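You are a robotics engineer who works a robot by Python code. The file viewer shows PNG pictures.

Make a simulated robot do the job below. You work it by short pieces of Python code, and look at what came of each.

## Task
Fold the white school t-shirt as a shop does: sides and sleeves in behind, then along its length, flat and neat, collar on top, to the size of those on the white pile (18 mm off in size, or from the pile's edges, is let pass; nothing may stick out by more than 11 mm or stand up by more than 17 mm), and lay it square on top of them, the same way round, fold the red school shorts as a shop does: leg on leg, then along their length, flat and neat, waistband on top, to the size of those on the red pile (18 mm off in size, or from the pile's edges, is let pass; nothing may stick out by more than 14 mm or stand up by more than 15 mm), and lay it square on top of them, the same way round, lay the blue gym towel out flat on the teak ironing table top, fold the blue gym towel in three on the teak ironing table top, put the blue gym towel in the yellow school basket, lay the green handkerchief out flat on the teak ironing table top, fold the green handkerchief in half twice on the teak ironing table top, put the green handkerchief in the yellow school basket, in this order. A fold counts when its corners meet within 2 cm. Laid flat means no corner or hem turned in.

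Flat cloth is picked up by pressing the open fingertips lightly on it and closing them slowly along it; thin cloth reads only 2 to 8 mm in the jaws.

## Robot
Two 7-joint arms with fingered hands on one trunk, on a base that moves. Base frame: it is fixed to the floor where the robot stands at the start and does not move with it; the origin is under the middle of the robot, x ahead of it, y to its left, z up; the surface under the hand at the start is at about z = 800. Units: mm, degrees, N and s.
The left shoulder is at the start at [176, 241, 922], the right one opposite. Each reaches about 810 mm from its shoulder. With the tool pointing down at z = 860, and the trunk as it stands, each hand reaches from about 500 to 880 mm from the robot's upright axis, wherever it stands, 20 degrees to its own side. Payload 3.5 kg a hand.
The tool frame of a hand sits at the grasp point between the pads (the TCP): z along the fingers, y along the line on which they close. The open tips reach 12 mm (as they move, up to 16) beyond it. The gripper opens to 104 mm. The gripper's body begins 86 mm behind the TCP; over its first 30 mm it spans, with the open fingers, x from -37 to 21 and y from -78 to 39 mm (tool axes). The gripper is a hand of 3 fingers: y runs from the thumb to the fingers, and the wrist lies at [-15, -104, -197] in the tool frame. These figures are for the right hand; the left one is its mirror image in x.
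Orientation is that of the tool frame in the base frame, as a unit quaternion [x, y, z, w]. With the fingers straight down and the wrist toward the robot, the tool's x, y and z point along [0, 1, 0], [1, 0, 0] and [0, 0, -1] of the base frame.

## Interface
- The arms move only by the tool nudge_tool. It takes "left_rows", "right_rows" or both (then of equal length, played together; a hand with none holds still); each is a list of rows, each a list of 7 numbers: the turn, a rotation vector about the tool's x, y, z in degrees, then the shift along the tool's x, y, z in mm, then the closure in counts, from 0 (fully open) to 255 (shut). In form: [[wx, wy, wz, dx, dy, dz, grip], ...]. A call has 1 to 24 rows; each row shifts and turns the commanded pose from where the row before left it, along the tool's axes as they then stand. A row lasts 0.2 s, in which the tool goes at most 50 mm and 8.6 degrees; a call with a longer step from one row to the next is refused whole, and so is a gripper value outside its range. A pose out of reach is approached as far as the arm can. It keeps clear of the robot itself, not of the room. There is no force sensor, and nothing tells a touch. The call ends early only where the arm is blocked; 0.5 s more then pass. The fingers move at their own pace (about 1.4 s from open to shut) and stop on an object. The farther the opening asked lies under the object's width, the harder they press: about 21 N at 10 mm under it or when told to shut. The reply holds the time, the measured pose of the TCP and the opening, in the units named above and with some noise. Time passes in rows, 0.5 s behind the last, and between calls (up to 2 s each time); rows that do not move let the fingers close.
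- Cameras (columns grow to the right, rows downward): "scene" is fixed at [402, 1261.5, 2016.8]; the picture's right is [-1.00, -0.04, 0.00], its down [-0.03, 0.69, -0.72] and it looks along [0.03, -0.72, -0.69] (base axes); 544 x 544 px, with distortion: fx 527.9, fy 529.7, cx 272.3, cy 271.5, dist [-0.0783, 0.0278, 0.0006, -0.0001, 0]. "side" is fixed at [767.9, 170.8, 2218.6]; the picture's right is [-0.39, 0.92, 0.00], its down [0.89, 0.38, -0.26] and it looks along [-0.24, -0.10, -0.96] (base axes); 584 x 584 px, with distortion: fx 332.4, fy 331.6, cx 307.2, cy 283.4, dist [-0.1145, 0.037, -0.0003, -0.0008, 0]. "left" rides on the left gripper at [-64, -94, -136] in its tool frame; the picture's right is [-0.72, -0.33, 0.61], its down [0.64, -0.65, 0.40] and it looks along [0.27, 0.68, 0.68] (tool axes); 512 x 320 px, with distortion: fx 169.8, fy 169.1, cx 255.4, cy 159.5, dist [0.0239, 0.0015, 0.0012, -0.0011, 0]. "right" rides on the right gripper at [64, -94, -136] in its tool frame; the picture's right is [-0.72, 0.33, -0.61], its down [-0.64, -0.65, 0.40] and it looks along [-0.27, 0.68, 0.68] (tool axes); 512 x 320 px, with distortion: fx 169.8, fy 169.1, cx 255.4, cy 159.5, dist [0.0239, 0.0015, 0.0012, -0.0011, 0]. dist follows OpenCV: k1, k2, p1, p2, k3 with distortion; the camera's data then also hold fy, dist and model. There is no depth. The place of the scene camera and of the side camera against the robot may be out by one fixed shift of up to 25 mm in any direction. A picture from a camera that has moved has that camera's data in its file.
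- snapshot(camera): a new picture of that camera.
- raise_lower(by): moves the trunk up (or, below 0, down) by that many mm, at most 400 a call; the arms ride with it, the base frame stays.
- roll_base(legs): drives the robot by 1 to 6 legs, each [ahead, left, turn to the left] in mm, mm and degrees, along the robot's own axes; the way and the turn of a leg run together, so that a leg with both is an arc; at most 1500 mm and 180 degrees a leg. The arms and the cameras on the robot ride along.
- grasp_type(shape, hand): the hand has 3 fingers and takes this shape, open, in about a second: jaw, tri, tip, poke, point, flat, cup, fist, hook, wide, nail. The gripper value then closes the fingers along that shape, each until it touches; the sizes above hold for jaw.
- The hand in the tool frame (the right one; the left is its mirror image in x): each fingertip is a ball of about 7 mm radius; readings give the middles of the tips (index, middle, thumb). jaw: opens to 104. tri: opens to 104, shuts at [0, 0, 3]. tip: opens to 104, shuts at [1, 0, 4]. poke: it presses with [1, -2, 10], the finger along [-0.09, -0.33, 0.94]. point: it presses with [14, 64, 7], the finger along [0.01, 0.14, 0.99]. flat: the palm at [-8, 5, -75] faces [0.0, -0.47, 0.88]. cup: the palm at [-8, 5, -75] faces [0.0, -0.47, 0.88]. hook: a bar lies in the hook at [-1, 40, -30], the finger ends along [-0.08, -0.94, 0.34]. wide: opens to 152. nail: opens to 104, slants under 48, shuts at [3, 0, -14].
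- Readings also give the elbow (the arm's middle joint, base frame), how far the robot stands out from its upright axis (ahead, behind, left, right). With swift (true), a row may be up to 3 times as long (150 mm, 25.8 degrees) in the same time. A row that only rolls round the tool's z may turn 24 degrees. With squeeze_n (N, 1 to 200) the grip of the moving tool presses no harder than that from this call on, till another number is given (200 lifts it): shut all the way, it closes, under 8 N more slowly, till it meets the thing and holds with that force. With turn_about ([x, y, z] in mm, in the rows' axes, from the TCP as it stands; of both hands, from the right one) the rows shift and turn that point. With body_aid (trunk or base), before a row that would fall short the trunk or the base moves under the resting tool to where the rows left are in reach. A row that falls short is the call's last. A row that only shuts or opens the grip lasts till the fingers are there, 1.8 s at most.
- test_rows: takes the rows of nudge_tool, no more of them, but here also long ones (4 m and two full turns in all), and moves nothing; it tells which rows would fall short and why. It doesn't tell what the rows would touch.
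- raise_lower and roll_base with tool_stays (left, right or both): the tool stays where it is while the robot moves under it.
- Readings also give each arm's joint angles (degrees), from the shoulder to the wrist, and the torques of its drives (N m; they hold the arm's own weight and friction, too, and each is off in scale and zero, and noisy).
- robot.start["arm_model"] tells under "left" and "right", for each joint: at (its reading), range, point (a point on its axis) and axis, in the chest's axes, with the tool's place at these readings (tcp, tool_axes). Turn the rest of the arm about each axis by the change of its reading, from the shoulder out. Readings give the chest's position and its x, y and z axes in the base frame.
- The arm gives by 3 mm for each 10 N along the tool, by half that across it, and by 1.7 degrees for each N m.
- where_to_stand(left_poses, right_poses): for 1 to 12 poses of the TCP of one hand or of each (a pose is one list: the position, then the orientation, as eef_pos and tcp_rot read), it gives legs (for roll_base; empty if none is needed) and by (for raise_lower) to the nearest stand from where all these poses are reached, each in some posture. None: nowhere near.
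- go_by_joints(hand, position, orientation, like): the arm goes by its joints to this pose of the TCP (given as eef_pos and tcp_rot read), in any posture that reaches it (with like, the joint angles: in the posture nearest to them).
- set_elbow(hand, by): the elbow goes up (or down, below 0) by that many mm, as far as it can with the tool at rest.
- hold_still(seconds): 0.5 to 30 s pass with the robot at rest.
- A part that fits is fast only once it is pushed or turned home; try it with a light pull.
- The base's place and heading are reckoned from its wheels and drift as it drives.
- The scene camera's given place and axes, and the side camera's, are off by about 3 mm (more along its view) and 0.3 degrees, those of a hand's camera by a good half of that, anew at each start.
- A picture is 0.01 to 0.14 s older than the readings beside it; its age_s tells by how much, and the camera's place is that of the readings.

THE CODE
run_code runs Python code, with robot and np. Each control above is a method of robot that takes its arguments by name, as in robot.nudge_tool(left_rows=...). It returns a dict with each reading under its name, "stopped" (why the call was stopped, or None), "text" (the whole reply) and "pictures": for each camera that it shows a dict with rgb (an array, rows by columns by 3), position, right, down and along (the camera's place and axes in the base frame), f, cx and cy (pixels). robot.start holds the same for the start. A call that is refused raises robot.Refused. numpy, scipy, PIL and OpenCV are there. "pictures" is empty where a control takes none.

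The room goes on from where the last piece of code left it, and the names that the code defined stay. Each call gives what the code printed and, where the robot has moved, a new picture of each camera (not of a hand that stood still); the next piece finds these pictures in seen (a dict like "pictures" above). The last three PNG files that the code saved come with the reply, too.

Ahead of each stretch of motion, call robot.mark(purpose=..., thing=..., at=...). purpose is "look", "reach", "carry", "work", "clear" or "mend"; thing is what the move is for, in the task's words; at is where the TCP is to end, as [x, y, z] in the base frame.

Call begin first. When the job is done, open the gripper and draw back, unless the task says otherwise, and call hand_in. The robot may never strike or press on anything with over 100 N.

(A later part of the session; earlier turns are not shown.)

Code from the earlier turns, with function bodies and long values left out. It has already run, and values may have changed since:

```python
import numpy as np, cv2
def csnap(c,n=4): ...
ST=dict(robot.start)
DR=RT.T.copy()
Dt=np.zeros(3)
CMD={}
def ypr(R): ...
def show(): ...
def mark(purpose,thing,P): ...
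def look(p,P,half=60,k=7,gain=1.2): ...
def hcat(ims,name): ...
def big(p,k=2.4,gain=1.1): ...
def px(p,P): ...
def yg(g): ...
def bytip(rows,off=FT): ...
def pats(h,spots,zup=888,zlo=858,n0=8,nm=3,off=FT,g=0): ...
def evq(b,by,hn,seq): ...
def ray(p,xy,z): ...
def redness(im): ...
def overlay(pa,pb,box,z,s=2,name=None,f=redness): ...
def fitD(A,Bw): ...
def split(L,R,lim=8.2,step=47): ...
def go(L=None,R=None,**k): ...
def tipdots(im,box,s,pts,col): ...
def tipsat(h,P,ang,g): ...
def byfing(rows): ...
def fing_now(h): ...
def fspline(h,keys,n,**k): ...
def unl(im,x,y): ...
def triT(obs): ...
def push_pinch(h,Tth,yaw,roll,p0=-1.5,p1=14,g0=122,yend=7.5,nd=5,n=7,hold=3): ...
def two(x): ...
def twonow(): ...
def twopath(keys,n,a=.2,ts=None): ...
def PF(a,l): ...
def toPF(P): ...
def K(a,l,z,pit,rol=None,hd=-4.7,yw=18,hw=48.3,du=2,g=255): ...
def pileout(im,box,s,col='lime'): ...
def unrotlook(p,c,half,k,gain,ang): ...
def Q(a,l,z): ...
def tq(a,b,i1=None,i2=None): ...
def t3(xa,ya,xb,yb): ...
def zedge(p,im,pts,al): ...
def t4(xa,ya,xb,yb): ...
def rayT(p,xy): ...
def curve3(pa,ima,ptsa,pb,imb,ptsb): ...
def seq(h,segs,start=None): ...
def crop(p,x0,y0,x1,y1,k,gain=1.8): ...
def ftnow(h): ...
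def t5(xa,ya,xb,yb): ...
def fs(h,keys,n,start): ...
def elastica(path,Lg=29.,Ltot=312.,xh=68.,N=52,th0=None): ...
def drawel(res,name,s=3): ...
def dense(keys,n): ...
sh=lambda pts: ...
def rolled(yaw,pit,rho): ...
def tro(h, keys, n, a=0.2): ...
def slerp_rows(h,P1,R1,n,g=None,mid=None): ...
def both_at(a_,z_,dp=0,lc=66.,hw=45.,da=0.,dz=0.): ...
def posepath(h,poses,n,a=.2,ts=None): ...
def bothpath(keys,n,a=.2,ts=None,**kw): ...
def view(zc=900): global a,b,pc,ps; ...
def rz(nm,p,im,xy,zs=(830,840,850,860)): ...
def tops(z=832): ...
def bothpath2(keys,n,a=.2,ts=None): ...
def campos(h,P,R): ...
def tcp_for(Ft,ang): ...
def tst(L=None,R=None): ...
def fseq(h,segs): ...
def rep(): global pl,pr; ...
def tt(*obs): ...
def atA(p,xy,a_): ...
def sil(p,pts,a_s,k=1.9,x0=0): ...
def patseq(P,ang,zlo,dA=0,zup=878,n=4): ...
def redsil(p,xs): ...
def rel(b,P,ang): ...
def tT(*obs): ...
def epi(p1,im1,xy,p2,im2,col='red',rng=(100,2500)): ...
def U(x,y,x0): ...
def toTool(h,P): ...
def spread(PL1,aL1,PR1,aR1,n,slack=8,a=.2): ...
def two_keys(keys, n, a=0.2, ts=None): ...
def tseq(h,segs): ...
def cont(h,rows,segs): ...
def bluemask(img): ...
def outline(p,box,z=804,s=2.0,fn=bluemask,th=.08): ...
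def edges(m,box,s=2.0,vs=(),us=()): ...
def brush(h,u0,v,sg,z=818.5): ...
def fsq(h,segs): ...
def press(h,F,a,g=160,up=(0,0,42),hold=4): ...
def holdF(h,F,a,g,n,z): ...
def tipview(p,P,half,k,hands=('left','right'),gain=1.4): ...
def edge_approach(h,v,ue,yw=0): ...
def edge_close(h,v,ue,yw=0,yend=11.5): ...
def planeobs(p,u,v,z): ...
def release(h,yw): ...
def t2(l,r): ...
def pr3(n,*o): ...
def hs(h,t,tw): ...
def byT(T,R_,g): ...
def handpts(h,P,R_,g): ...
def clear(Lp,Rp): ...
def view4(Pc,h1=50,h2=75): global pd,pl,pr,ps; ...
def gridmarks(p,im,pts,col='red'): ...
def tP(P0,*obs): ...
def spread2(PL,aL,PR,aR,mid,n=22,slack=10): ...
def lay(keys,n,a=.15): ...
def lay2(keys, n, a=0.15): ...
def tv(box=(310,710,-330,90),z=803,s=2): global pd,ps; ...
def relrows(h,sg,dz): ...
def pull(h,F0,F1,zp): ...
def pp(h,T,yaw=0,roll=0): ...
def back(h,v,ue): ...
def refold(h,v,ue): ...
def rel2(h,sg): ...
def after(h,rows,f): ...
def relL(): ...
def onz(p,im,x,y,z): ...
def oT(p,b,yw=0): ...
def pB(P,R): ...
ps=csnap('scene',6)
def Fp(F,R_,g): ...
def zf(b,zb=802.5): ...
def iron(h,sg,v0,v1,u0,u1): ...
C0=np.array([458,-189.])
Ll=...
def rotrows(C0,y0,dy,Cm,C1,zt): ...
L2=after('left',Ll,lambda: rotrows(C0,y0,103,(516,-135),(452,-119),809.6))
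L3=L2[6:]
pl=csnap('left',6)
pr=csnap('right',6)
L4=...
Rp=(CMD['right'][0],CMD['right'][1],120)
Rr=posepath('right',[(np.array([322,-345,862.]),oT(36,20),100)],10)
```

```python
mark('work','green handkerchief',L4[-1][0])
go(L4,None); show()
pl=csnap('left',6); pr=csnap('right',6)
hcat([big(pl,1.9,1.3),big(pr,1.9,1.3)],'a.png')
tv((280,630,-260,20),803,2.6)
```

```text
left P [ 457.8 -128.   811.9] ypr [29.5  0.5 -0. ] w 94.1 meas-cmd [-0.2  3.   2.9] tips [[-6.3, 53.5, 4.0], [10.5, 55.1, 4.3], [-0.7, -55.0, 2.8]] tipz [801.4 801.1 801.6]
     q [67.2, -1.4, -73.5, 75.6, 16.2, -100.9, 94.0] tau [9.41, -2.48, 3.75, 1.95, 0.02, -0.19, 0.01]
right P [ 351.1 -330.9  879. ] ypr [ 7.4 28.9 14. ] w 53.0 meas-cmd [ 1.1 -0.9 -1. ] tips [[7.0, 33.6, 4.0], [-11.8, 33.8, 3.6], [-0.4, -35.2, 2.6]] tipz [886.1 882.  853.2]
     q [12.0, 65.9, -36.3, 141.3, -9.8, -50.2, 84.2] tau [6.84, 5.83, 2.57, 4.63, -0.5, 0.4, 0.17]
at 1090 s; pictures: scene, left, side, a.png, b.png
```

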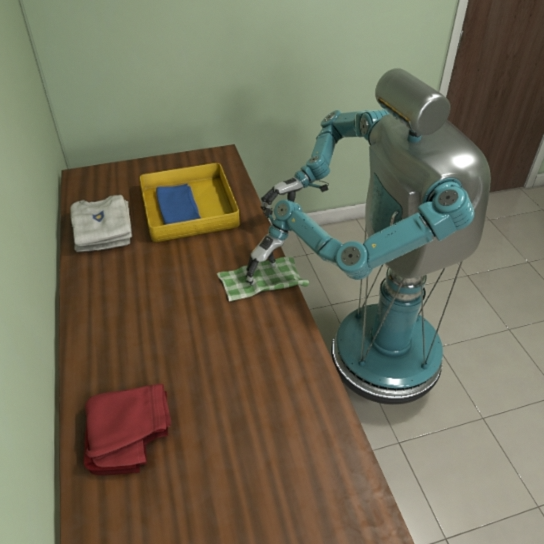

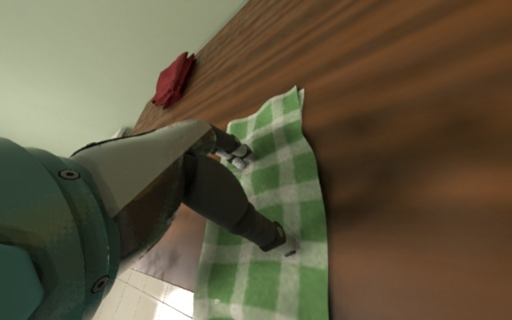

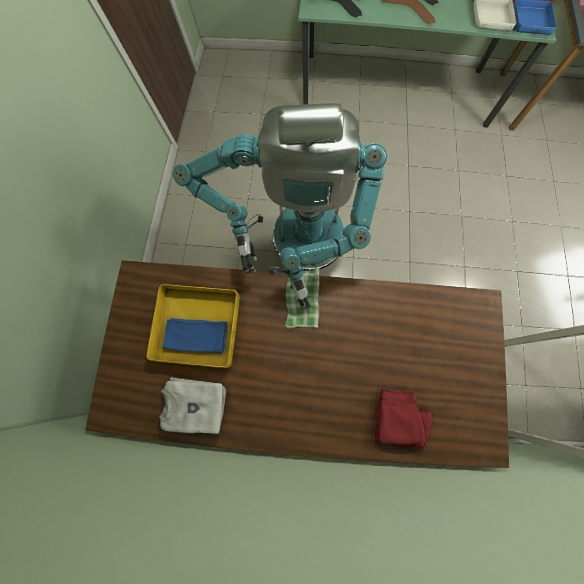

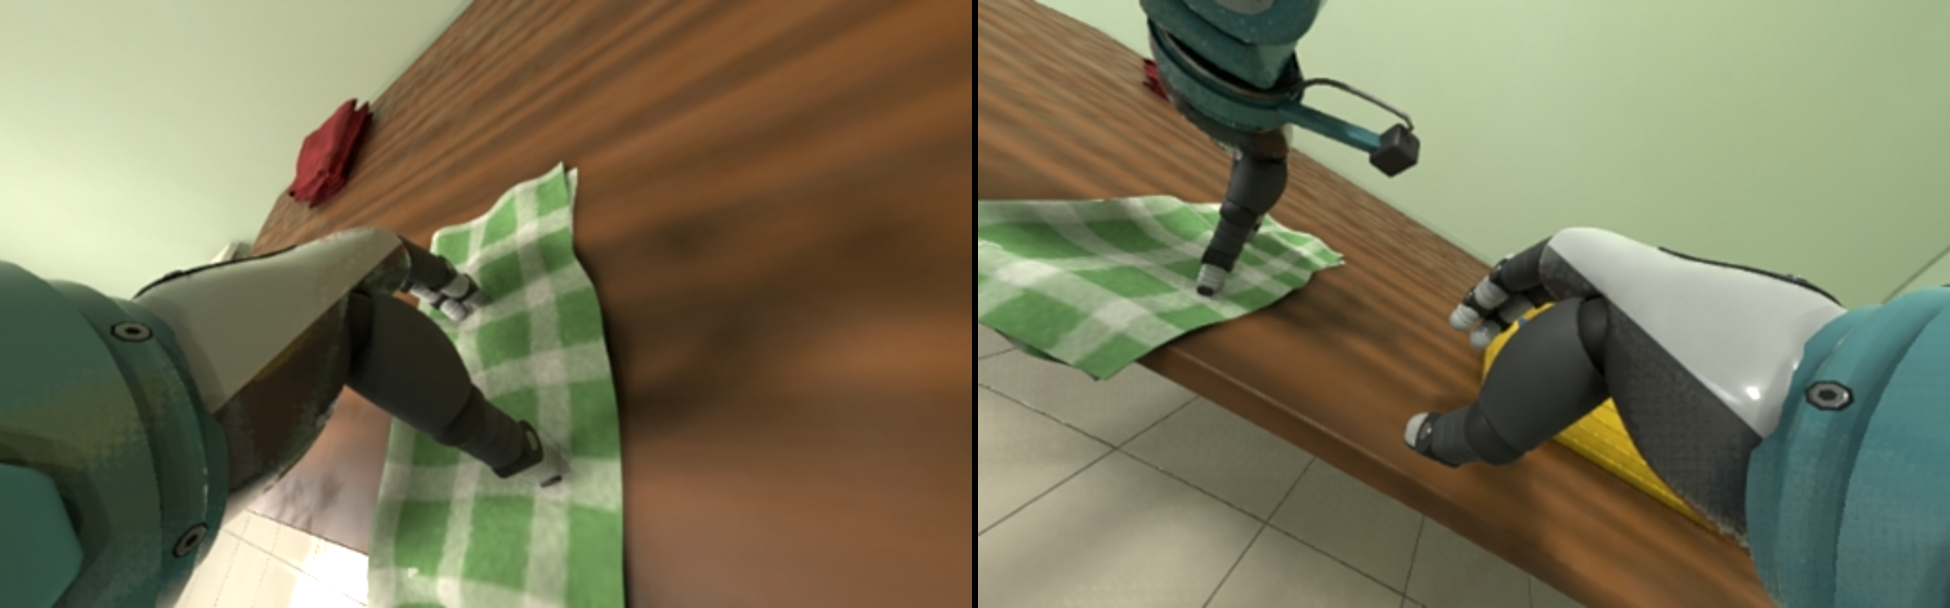

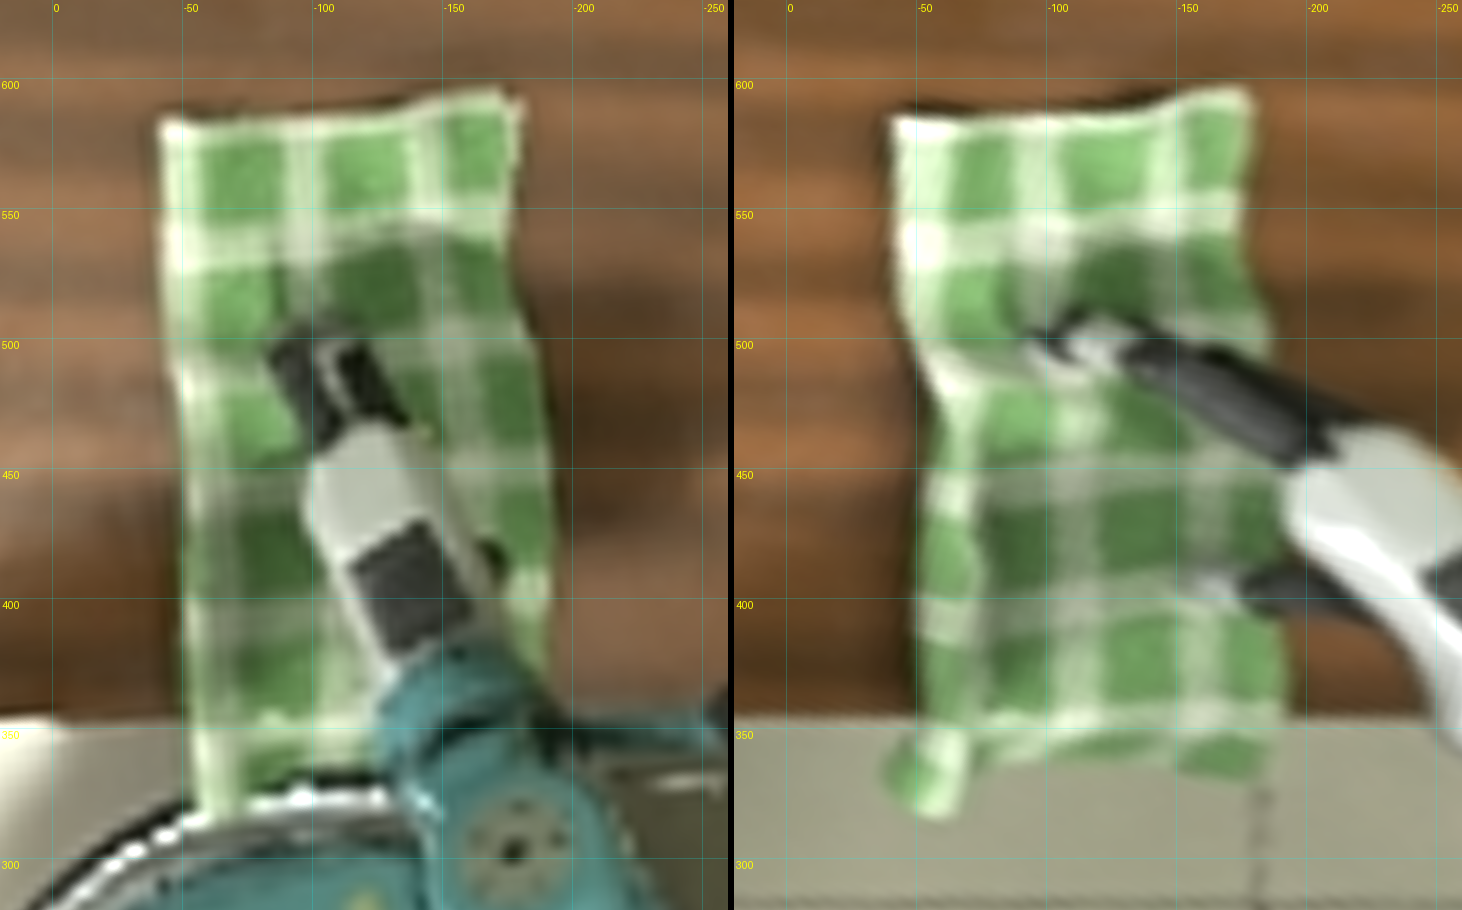

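```python
iR=crop(pr,0,90,130,220,8,1.5); iS=look(ps,(335,-120,795),28,18,1.3)
hcat([iR,iS],'a.png')
for P in [(322,-190,795),(316,-58,805),(353,-190,800.5),(353,-56,800.5)]:
    x,y=px(ps,P); x0,y0,k=iS.info['map']; print(P,((x+.5-x0)*k+1046,(y+.5-y0)*k))
```

```text
(picture shrunk)
(322, -190, 795) (np.float64(1522.6425215108954), np.float64(256.6570640080106))
(316, -58, 805) (np.float64(1778.5719440770017), np.float64(681.8910531436615))
(353, -190, 800.5) (np.float64(1368.3839702864734), np.float64(264.97953546429517))
(353, -56, 800.5) (np.float64(1586.7934218612015), np.float64(746.6801141299816))
at 1090 s; pictures: a.png
```

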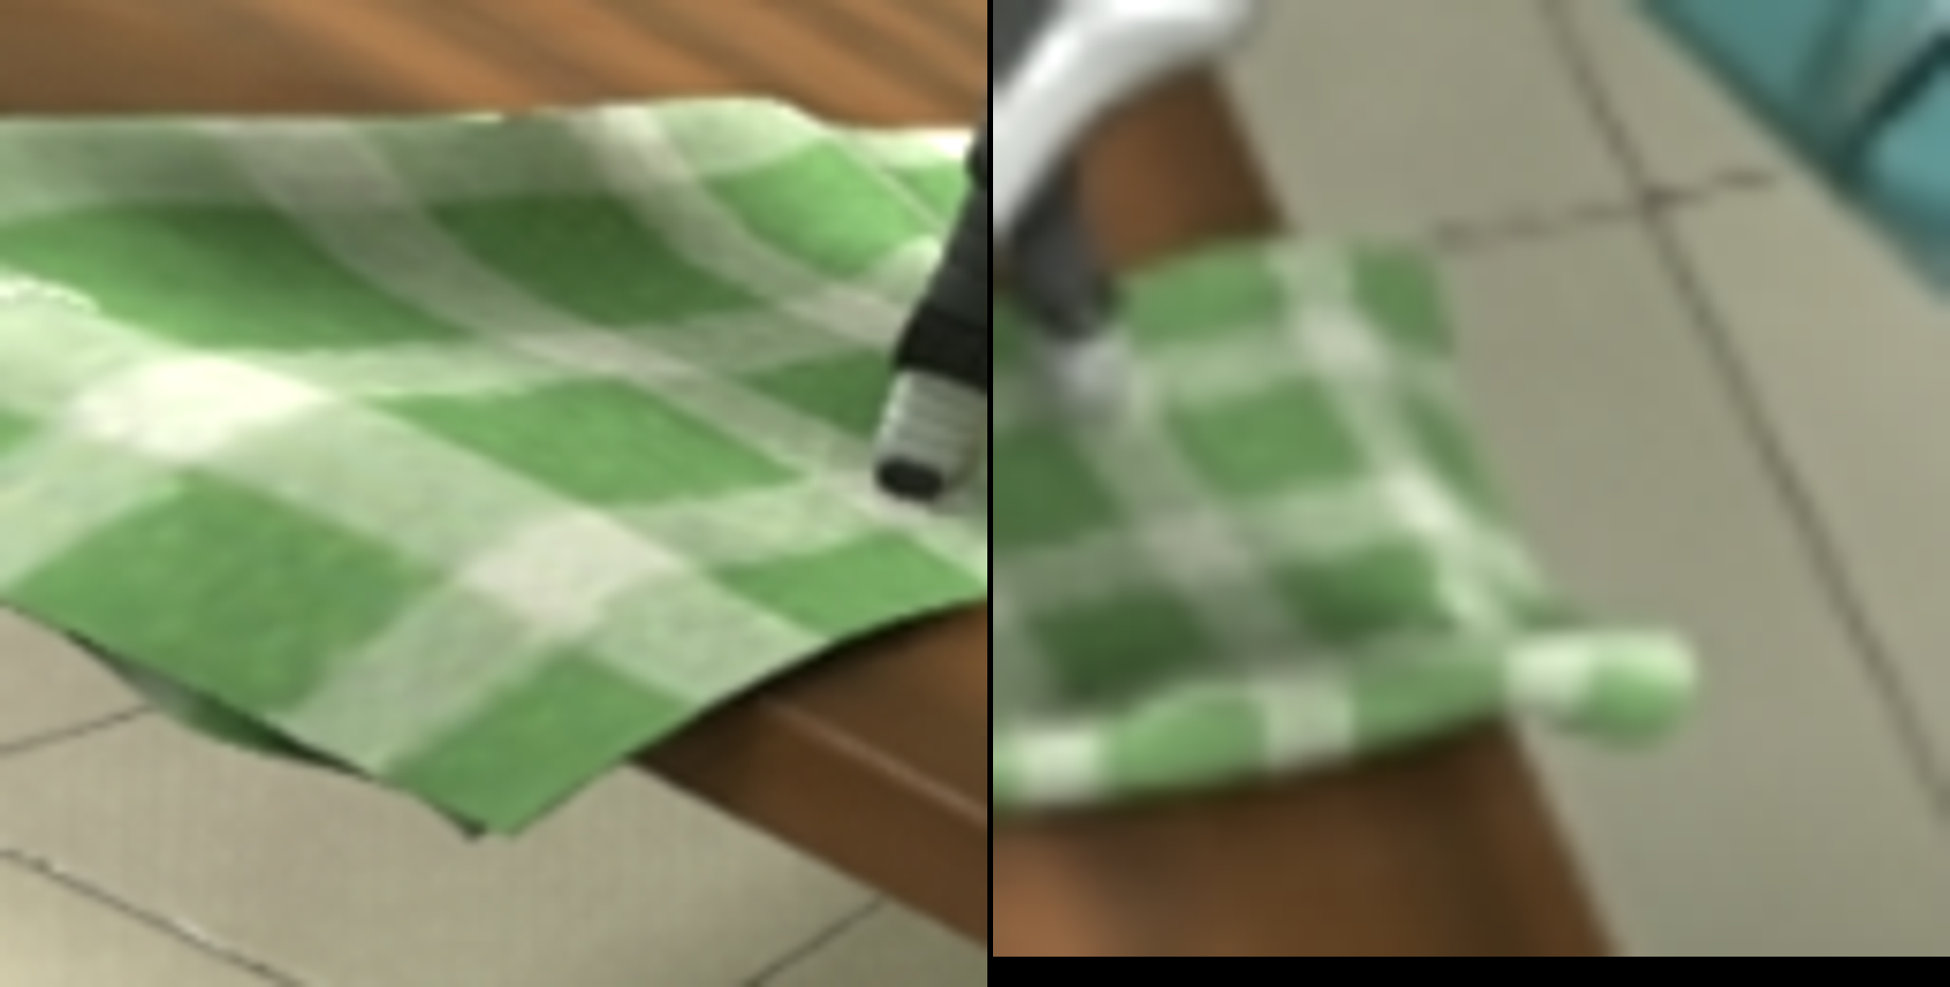

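```python
sc=2054/1950
f_=lambda x,y:(x*sc,y*sc); g_=lambda x,y:(x*sc-1046,y*sc)
print('TL',tP((325,-190,790),(pr,iR,*f_(510,835)),(ps,iS,*g_(1437,255))))
print('end S1',tP((325,-160,790),(pr,iR,*f_(325,742)),(ps,iS,*g_(1455,385))))
print('T1 S1',tP((350,-160,800),(pr,iR,*f_(570,570)),(ps,iS,*g_(1340,340))))
print('T1 S2',tP((350,-110,800),(pr,iR,*f_(210,400)),(ps,iS,*g_(1415,505))))
print('T2 S2',tP((400,-110,800),(pr,iR,*f_(610,355)),(ps,iS,*g_(1195,545))))
```

```text
TL (array([ 322.7, -185.5,  794.8]), np.float64(0.7))
end S1 (array([ 328.7, -156. ,  787.5]), np.float64(0.6))
T1 S1 (array([ 352.8, -156.3,  805.1]), np.float64(0.6))
T1 S2 (array([ 352. , -108.1,  804.5]), np.float64(0.8))
T2 S2 (array([ 398. , -111.2,  804. ]), np.float64(0.1))
at 1090 s; pictures: none, as the robot has not moved
```

```python
BT=24; vL,vR=-83,-165
L5=seq('left',[([((450,-131,809.0),(29.5,.4,0),25)],3,.3),([((449,-130,826),(28,1,0),35)],2,.1)])
def eapp(h,v,sg,first,n):
    b=-BT*sg
    keys=first+[byT((276,v+6*sg,800),oT(48,b),85),byT((292,v+2*sg,757),oT(60,b),75),byT((322,v,751),oT(63,b),75),byT((343,v,755),oT(64,b),75)]
    return posepath(h,keys,n,a=.15)
L6=after('left',L5,lambda: eapp('left',vL,1,[(np.array([415,-95,865.]),oT(8,-8,12),60),byT((300,-60,848),oT(28,-20),85)],22))
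R6=eapp('right',vR,-1,[byT((290,-270,838),oT(38,20),95)],19)
Ll=L5+L6; Rr=[(CMD['right'][0],CMD['right'][1],120)]*8+R6
print(len(Ll),len(Rr),tst(Ll[::2],Rr[::2]),[clear(a_,b_)[0] for a_,b_ in zip(Ll,Rr)])
def lowclr(h,rows):
    o=[]
    for p in rows:
        A=handpts(h,*p); du=np.maximum(353-A[:,0],0); dz=np.maximum(np.maximum(A[:,2]-800.5,778-A[:,2]),0); o.append(int((np.hypot(du,dz)-A[:,3]).min()))
    return o
print(lowclr('left',Ll),lowclr('right',Rr))
print([np.round(tipsat('left',p[0],ypr(p[1]),p[2])[2]).astype(int).tolist() for p in Ll[4::2]])
```

```text
27 27 every row is in reach [69, 69, 69, 71, 74, 77, 84, 98, 116, 129, 136, 142, 141, 135, 126, 113, 98, 79, 62, 53, 49, 44, 39, 35, 34, 34, 34]
[-3, -3, -3, 4, 12, 14, 19, 28, 38, 44, 45, 45, 45, 48, 53, 59, 63, 66, 66, 59, 51, 39, 27, 20, 20, 18, 15] [59, 59, 59, 59, 59, 59, 59, 59, 59, 59, 61, 62, 63, 64, 65, 66, 63, 59, 55, 48, 39, 30, 24, 20, 21, 17, 15]
[[402, -155, 822], [398, -147, 829], [384, -124, 848], [366, -103, 855], [342, -82, 854], [316, -65, 851], [296, -60, 846], [280, -69, 825], [277, -77, 797], [289, -81, 760], [328, -83, 751], [343, -83, 755]]
at 1090 s; pictures: scene, side
```

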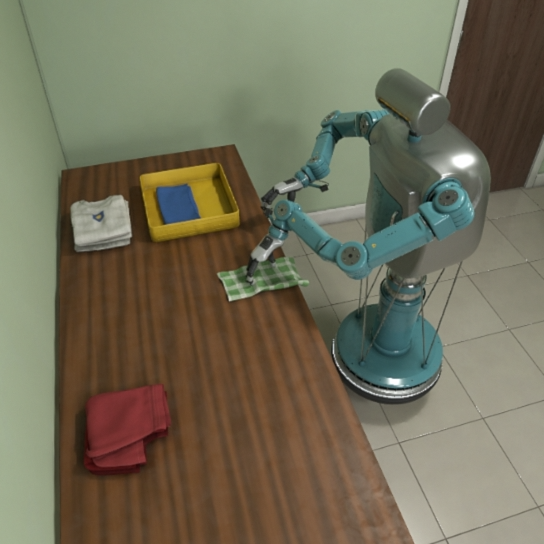

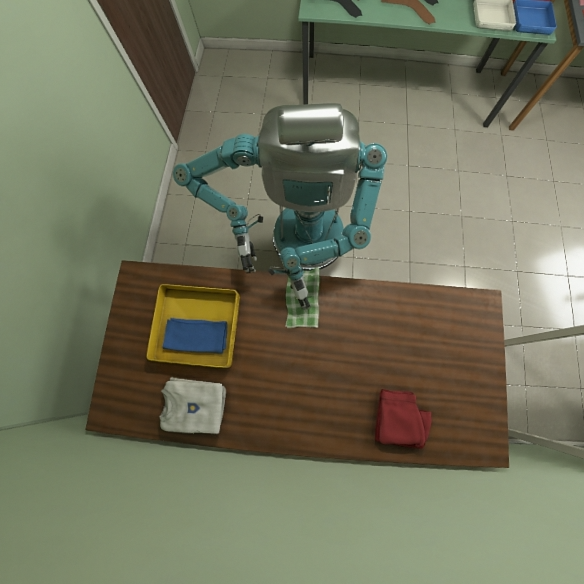

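```python
mark('reach','green handkerchief',Ll[-1][0])
go(Ll,Rr); show(); print(np.round(DR@np.array(ST['left_elbow'])+Dt),np.round(DR@np.array(ST['right_elbow'])+Dt))
pl=csnap('left',6); pr=csnap('right',6)
hcat([tipview(pl,(335,-105,790),80,6),tipview(pr,(335,-140,790),80,6)],'a.png')
tv((280,630,-260,20),803,2.6)
```

```text
left P [361.5 -80.9 796.7] ypr [-21.7  65.9 -10.6] w 76.2 meas-cmd [ 1.2  0.8 -0.1] tips [[-5.8, 42.5, 3.9], [11.2, 45.0, 3.1], [0.3, -43.6, 4.2]] tipz [827.3 826.8 748.8]
     q [40.7, 31.5, -97.8, 98.0, -83.1, -73.9, 130.8] tau [6.2, 1.01, 3.87, 3.61, -0.67, -0.4, 0.05]
right P [ 359.3 -165.   798.2] ypr [21.7 65.8 10.5] w 71.4 meas-cmd [-1.   1.2  1.4] tips [[6.9, 43.8, 4.2], [-10.7, 44.1, 3.8], [0.0, -43.8, 3.0]] tipz [830.  827.3 750.7]
     q [9.5, 25.9, -55.1, 98.4, -110.5, -43.3, 136.0] tau [5.03, -0.08, 0.88, 6.74, -0.37, -0.71, 0.13]
[124. 256. 915.] [   1. -467.  867.]
at 1096 s; pictures: scene, right, left, side, a.png, b.png
```

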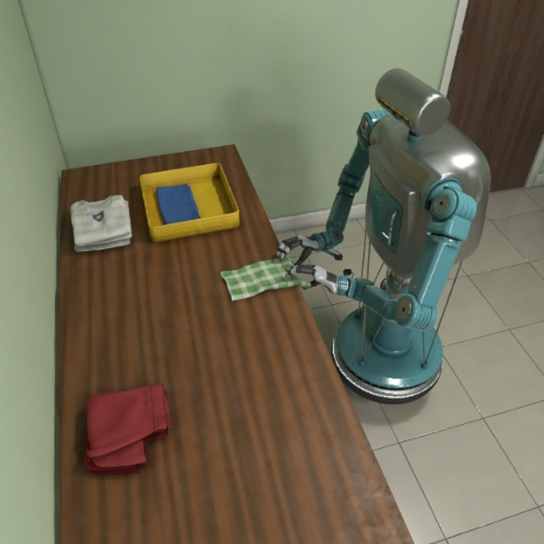

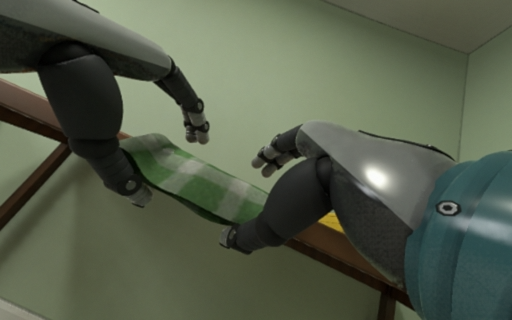

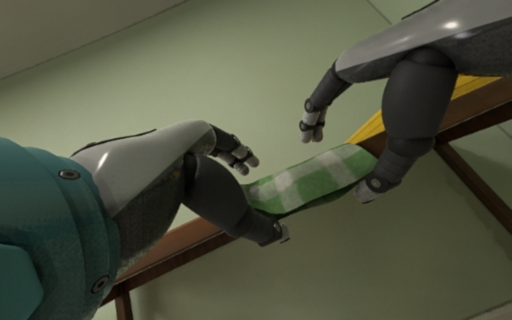

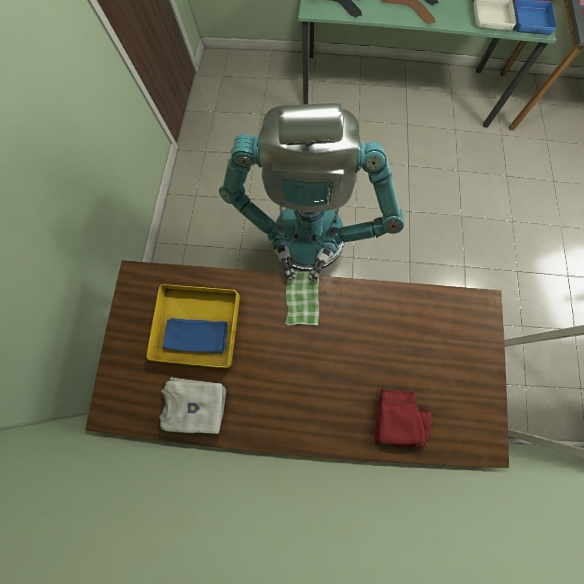

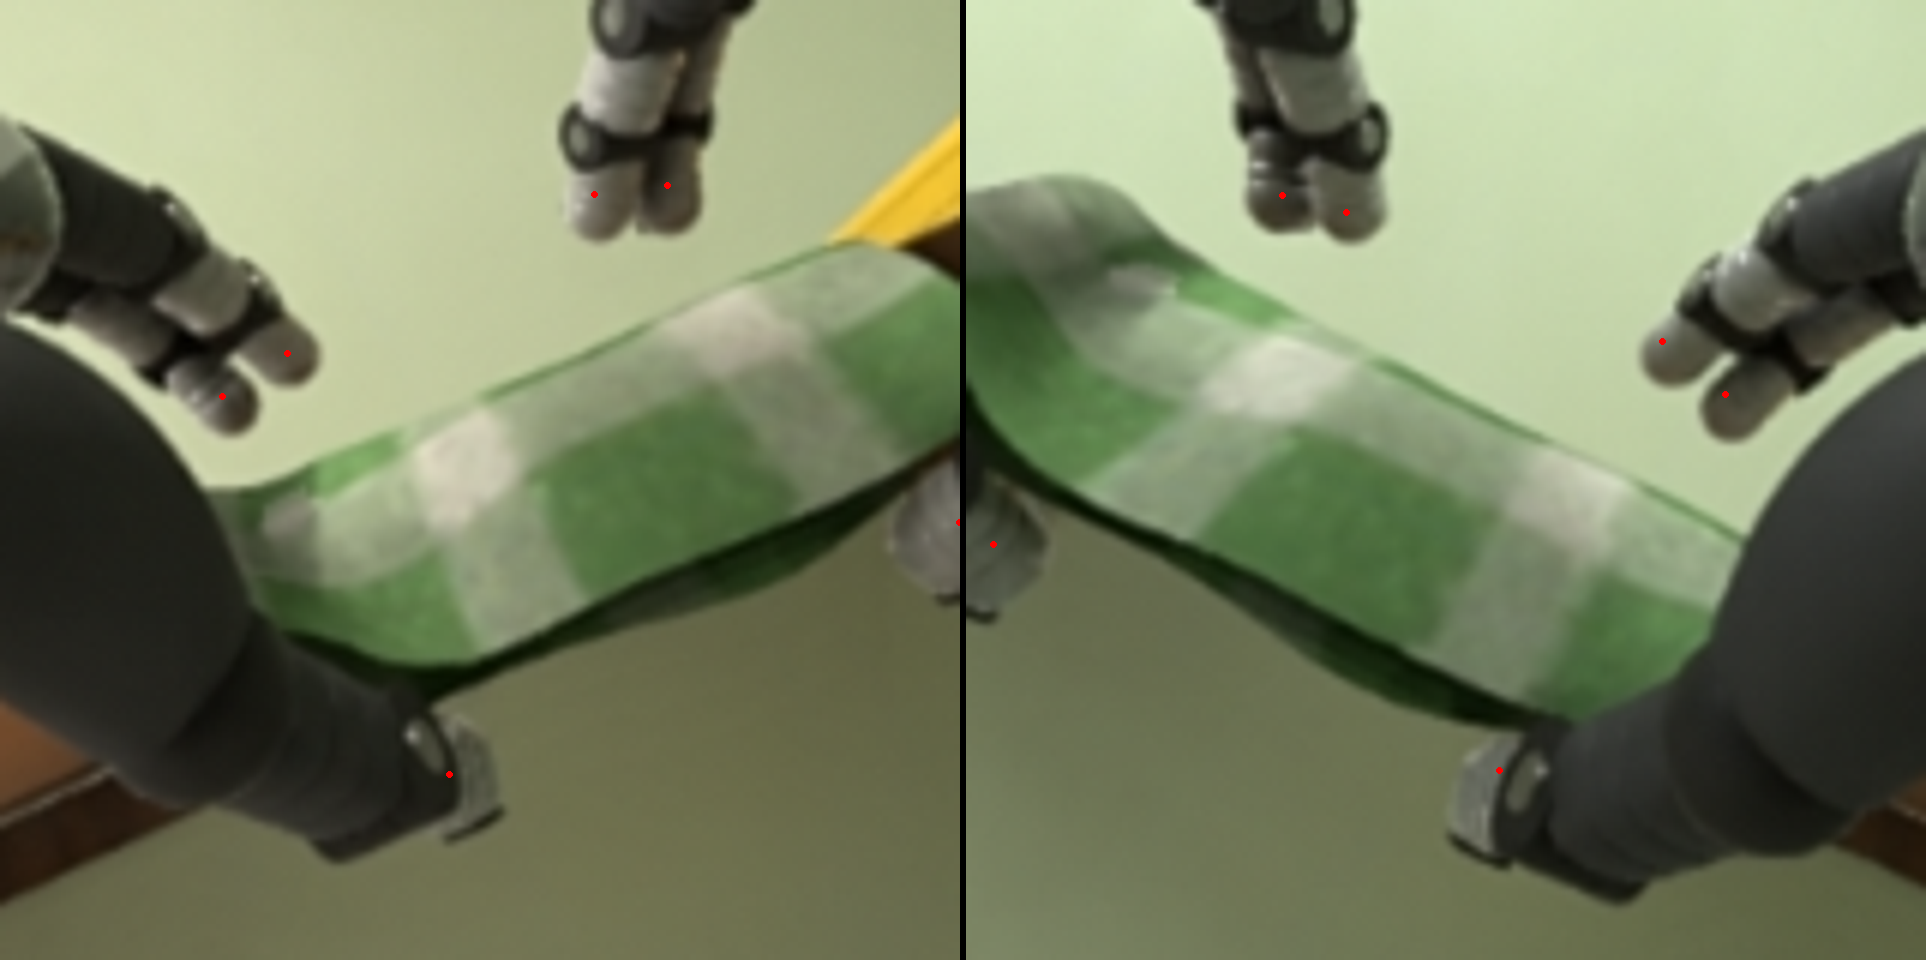

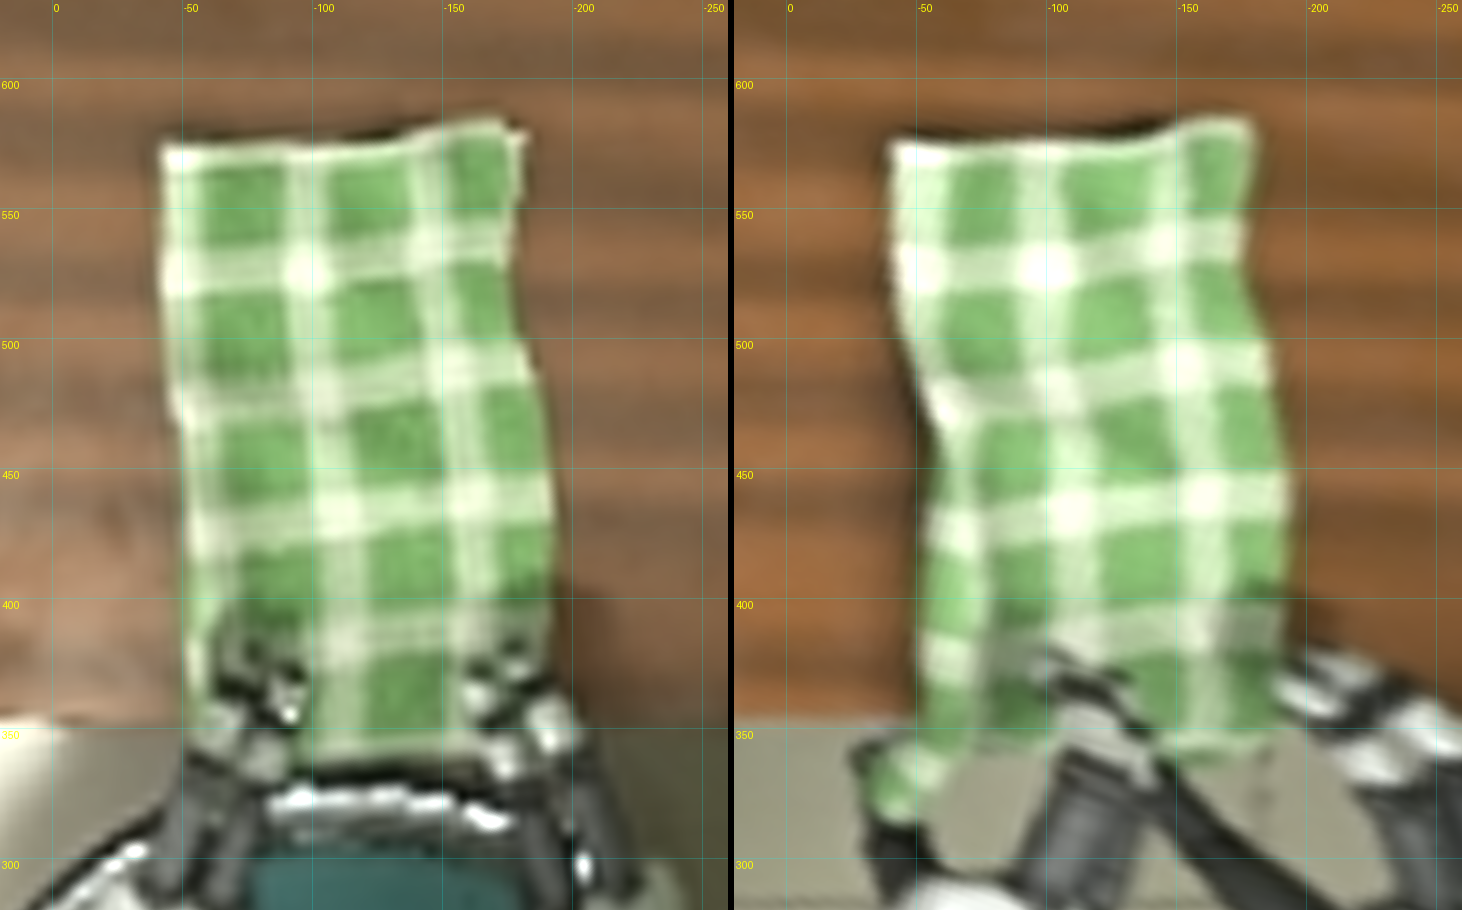

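```python
iL=look(pl,(335,-105,790),80,6); iR=look(pr,(335,-140,790),80,6)
def both(n,P0,l,r): print(n,tP(P0,(pl,iL,*l),(pr,iR,r[0]-966,r[1])))
both('top end S1 right side',(335,-165,780),(898,455),(1568,715))
both('top end S1 left side',(335,-150,780),(803,512),(1432,652))
both('top end S2 right side',(335,-115,780),(590,608),(1188,540))
both('top end S2 left side',(335,-100,780),(480,655),(1095,490))
both('T1 S2',(345,-108,800),(470,460),(1280,375))
both('T1 S1',(345,-158,800),(738,325),(1565,500))
iL2=crop(pl,235,150,395,250,6,3.2); iR2=crop(pr,115,150,275,250,6,3.2)
hcat([iL2,iR2],'a.png')
```

```text
top end S1 right side (array([ 359.4, -169.9,  768. ]), np.float64(0.8))
top end S1 left side (array([ 346.6, -147. ,  767.7]), np.float64(0.1))
top end S2 right side (array([ 335.9, -110.1,  768.4]), np.float64(0.2))
top end S2 left side (array([339.2, -93.7, 768.9]), np.float64(0.1))
T1 S2 (array([ 345.4, -105.9,  795.3]), np.float64(0.0))
T1 S1 (array([ 349.2, -154.8,  797.1]), np.float64(0.2))
at 1096 s; pictures: a.png
```

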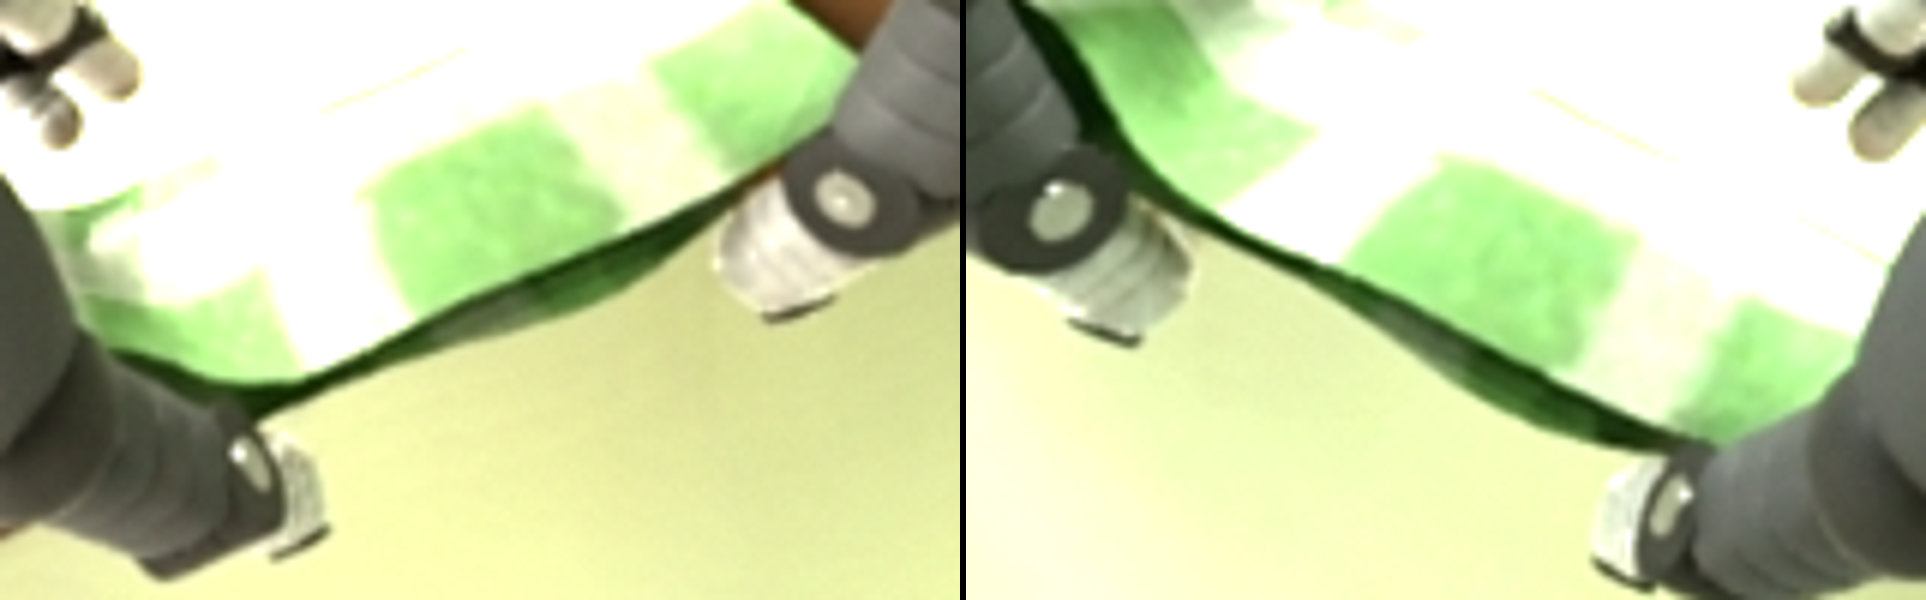

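```python
def scoop(h,v,sg,ud):
    R_=oT(64,-BT*sg); dv=lambda u: -sg*max(0,u-343)*.33
    ks=[((345,752),75),(((345+ud)/2+2,751),75),((ud,752),75),((ud,754),75),((ud-(ud-346)*.33,759),75),((ud-(ud-346)*.66,764),85),((346,769),105),((341,777),135),((337,786),168),((335.5,792),200),((335,796),230),((335,797),255),((335,797),255),((335,797),255),((335,797),255),((335,798),255)]
    return [(np.array([T[0],v+dv(T[0]),T[1]])-R_@np.array([0,-max(8,yg(g)),3.]),R_,g) for T,g in ks]
Ll=scoop('left',vL,1,356); Rr=scoop('right',vR,-1,366)
print(tst(Ll,Rr),[clear(a_,b_)[0] for a_,b_ in zip(Ll,Rr)]); print(lowclr('left',Ll),lowclr('right',Rr))
mark('reach','green handkerchief',Ll[-1][0])
go(Ll[:9],Rr[:9]); show()
pl=csnap('left',6); pr=csnap('right',6)
hcat([look(pl,(335,-115,790),80,6,1.6),look(pr,(335,-130,790),80,6,1.6)],'a.png')
tv((280,630,-260,20),803,2.6)
```

```text
every row is in reach [33, 26, 23, 23, 26, 29, 32, 34, 34, 34, 34, 34, 34, 34, 34, 34]
[18, 18, 17, 15, 10, 5, 2, 3, 7, 8, 8, 1, 1, 1, 1, 2] [18, 18, 17, 15, 10, 5, 2, 3, 7, 8, 8, 1, 1, 1, 1, 2]
left P [344.5 -79.5 809.5] ypr [-21.6  65.9 -10.5] w 36.1 meas-cmd [-1.   2.2 -0.2] tips [[-6.0, 25.3, 4.2], [11.0, 24.2, 4.2], [-0.7, -27.1, 3.7]] tipz [824.6 820.5 776.8]
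     q [40.5, 33.3, -98.8, 103.3, -82.7, -75.3, 127.3] tau [5.03, 1.47, 3.39, 3.42, -0.91, -0.35, 0.13]
right P [ 347.1 -165.8  809.5] ypr [21.6 65.8 10.5] w 40.3 meas-cmd [ 1.6  0.4 -0.2] tips [[5.1, 26.1, 4.8], [-11.3, 26.7, 3.6], [-0.1, -27.1, 3.2]] tipz [824.9 822.9 776.9]
     q [7.1, 27.2, -54.6, 103.3, -108.9, -42.8, 132.2] tau [5.06, 0.34, 0.49, 6.26, -0.46, -0.84, 0.25]
at 1098 s; pictures: scene, right, left, side, a.png, b.png
```

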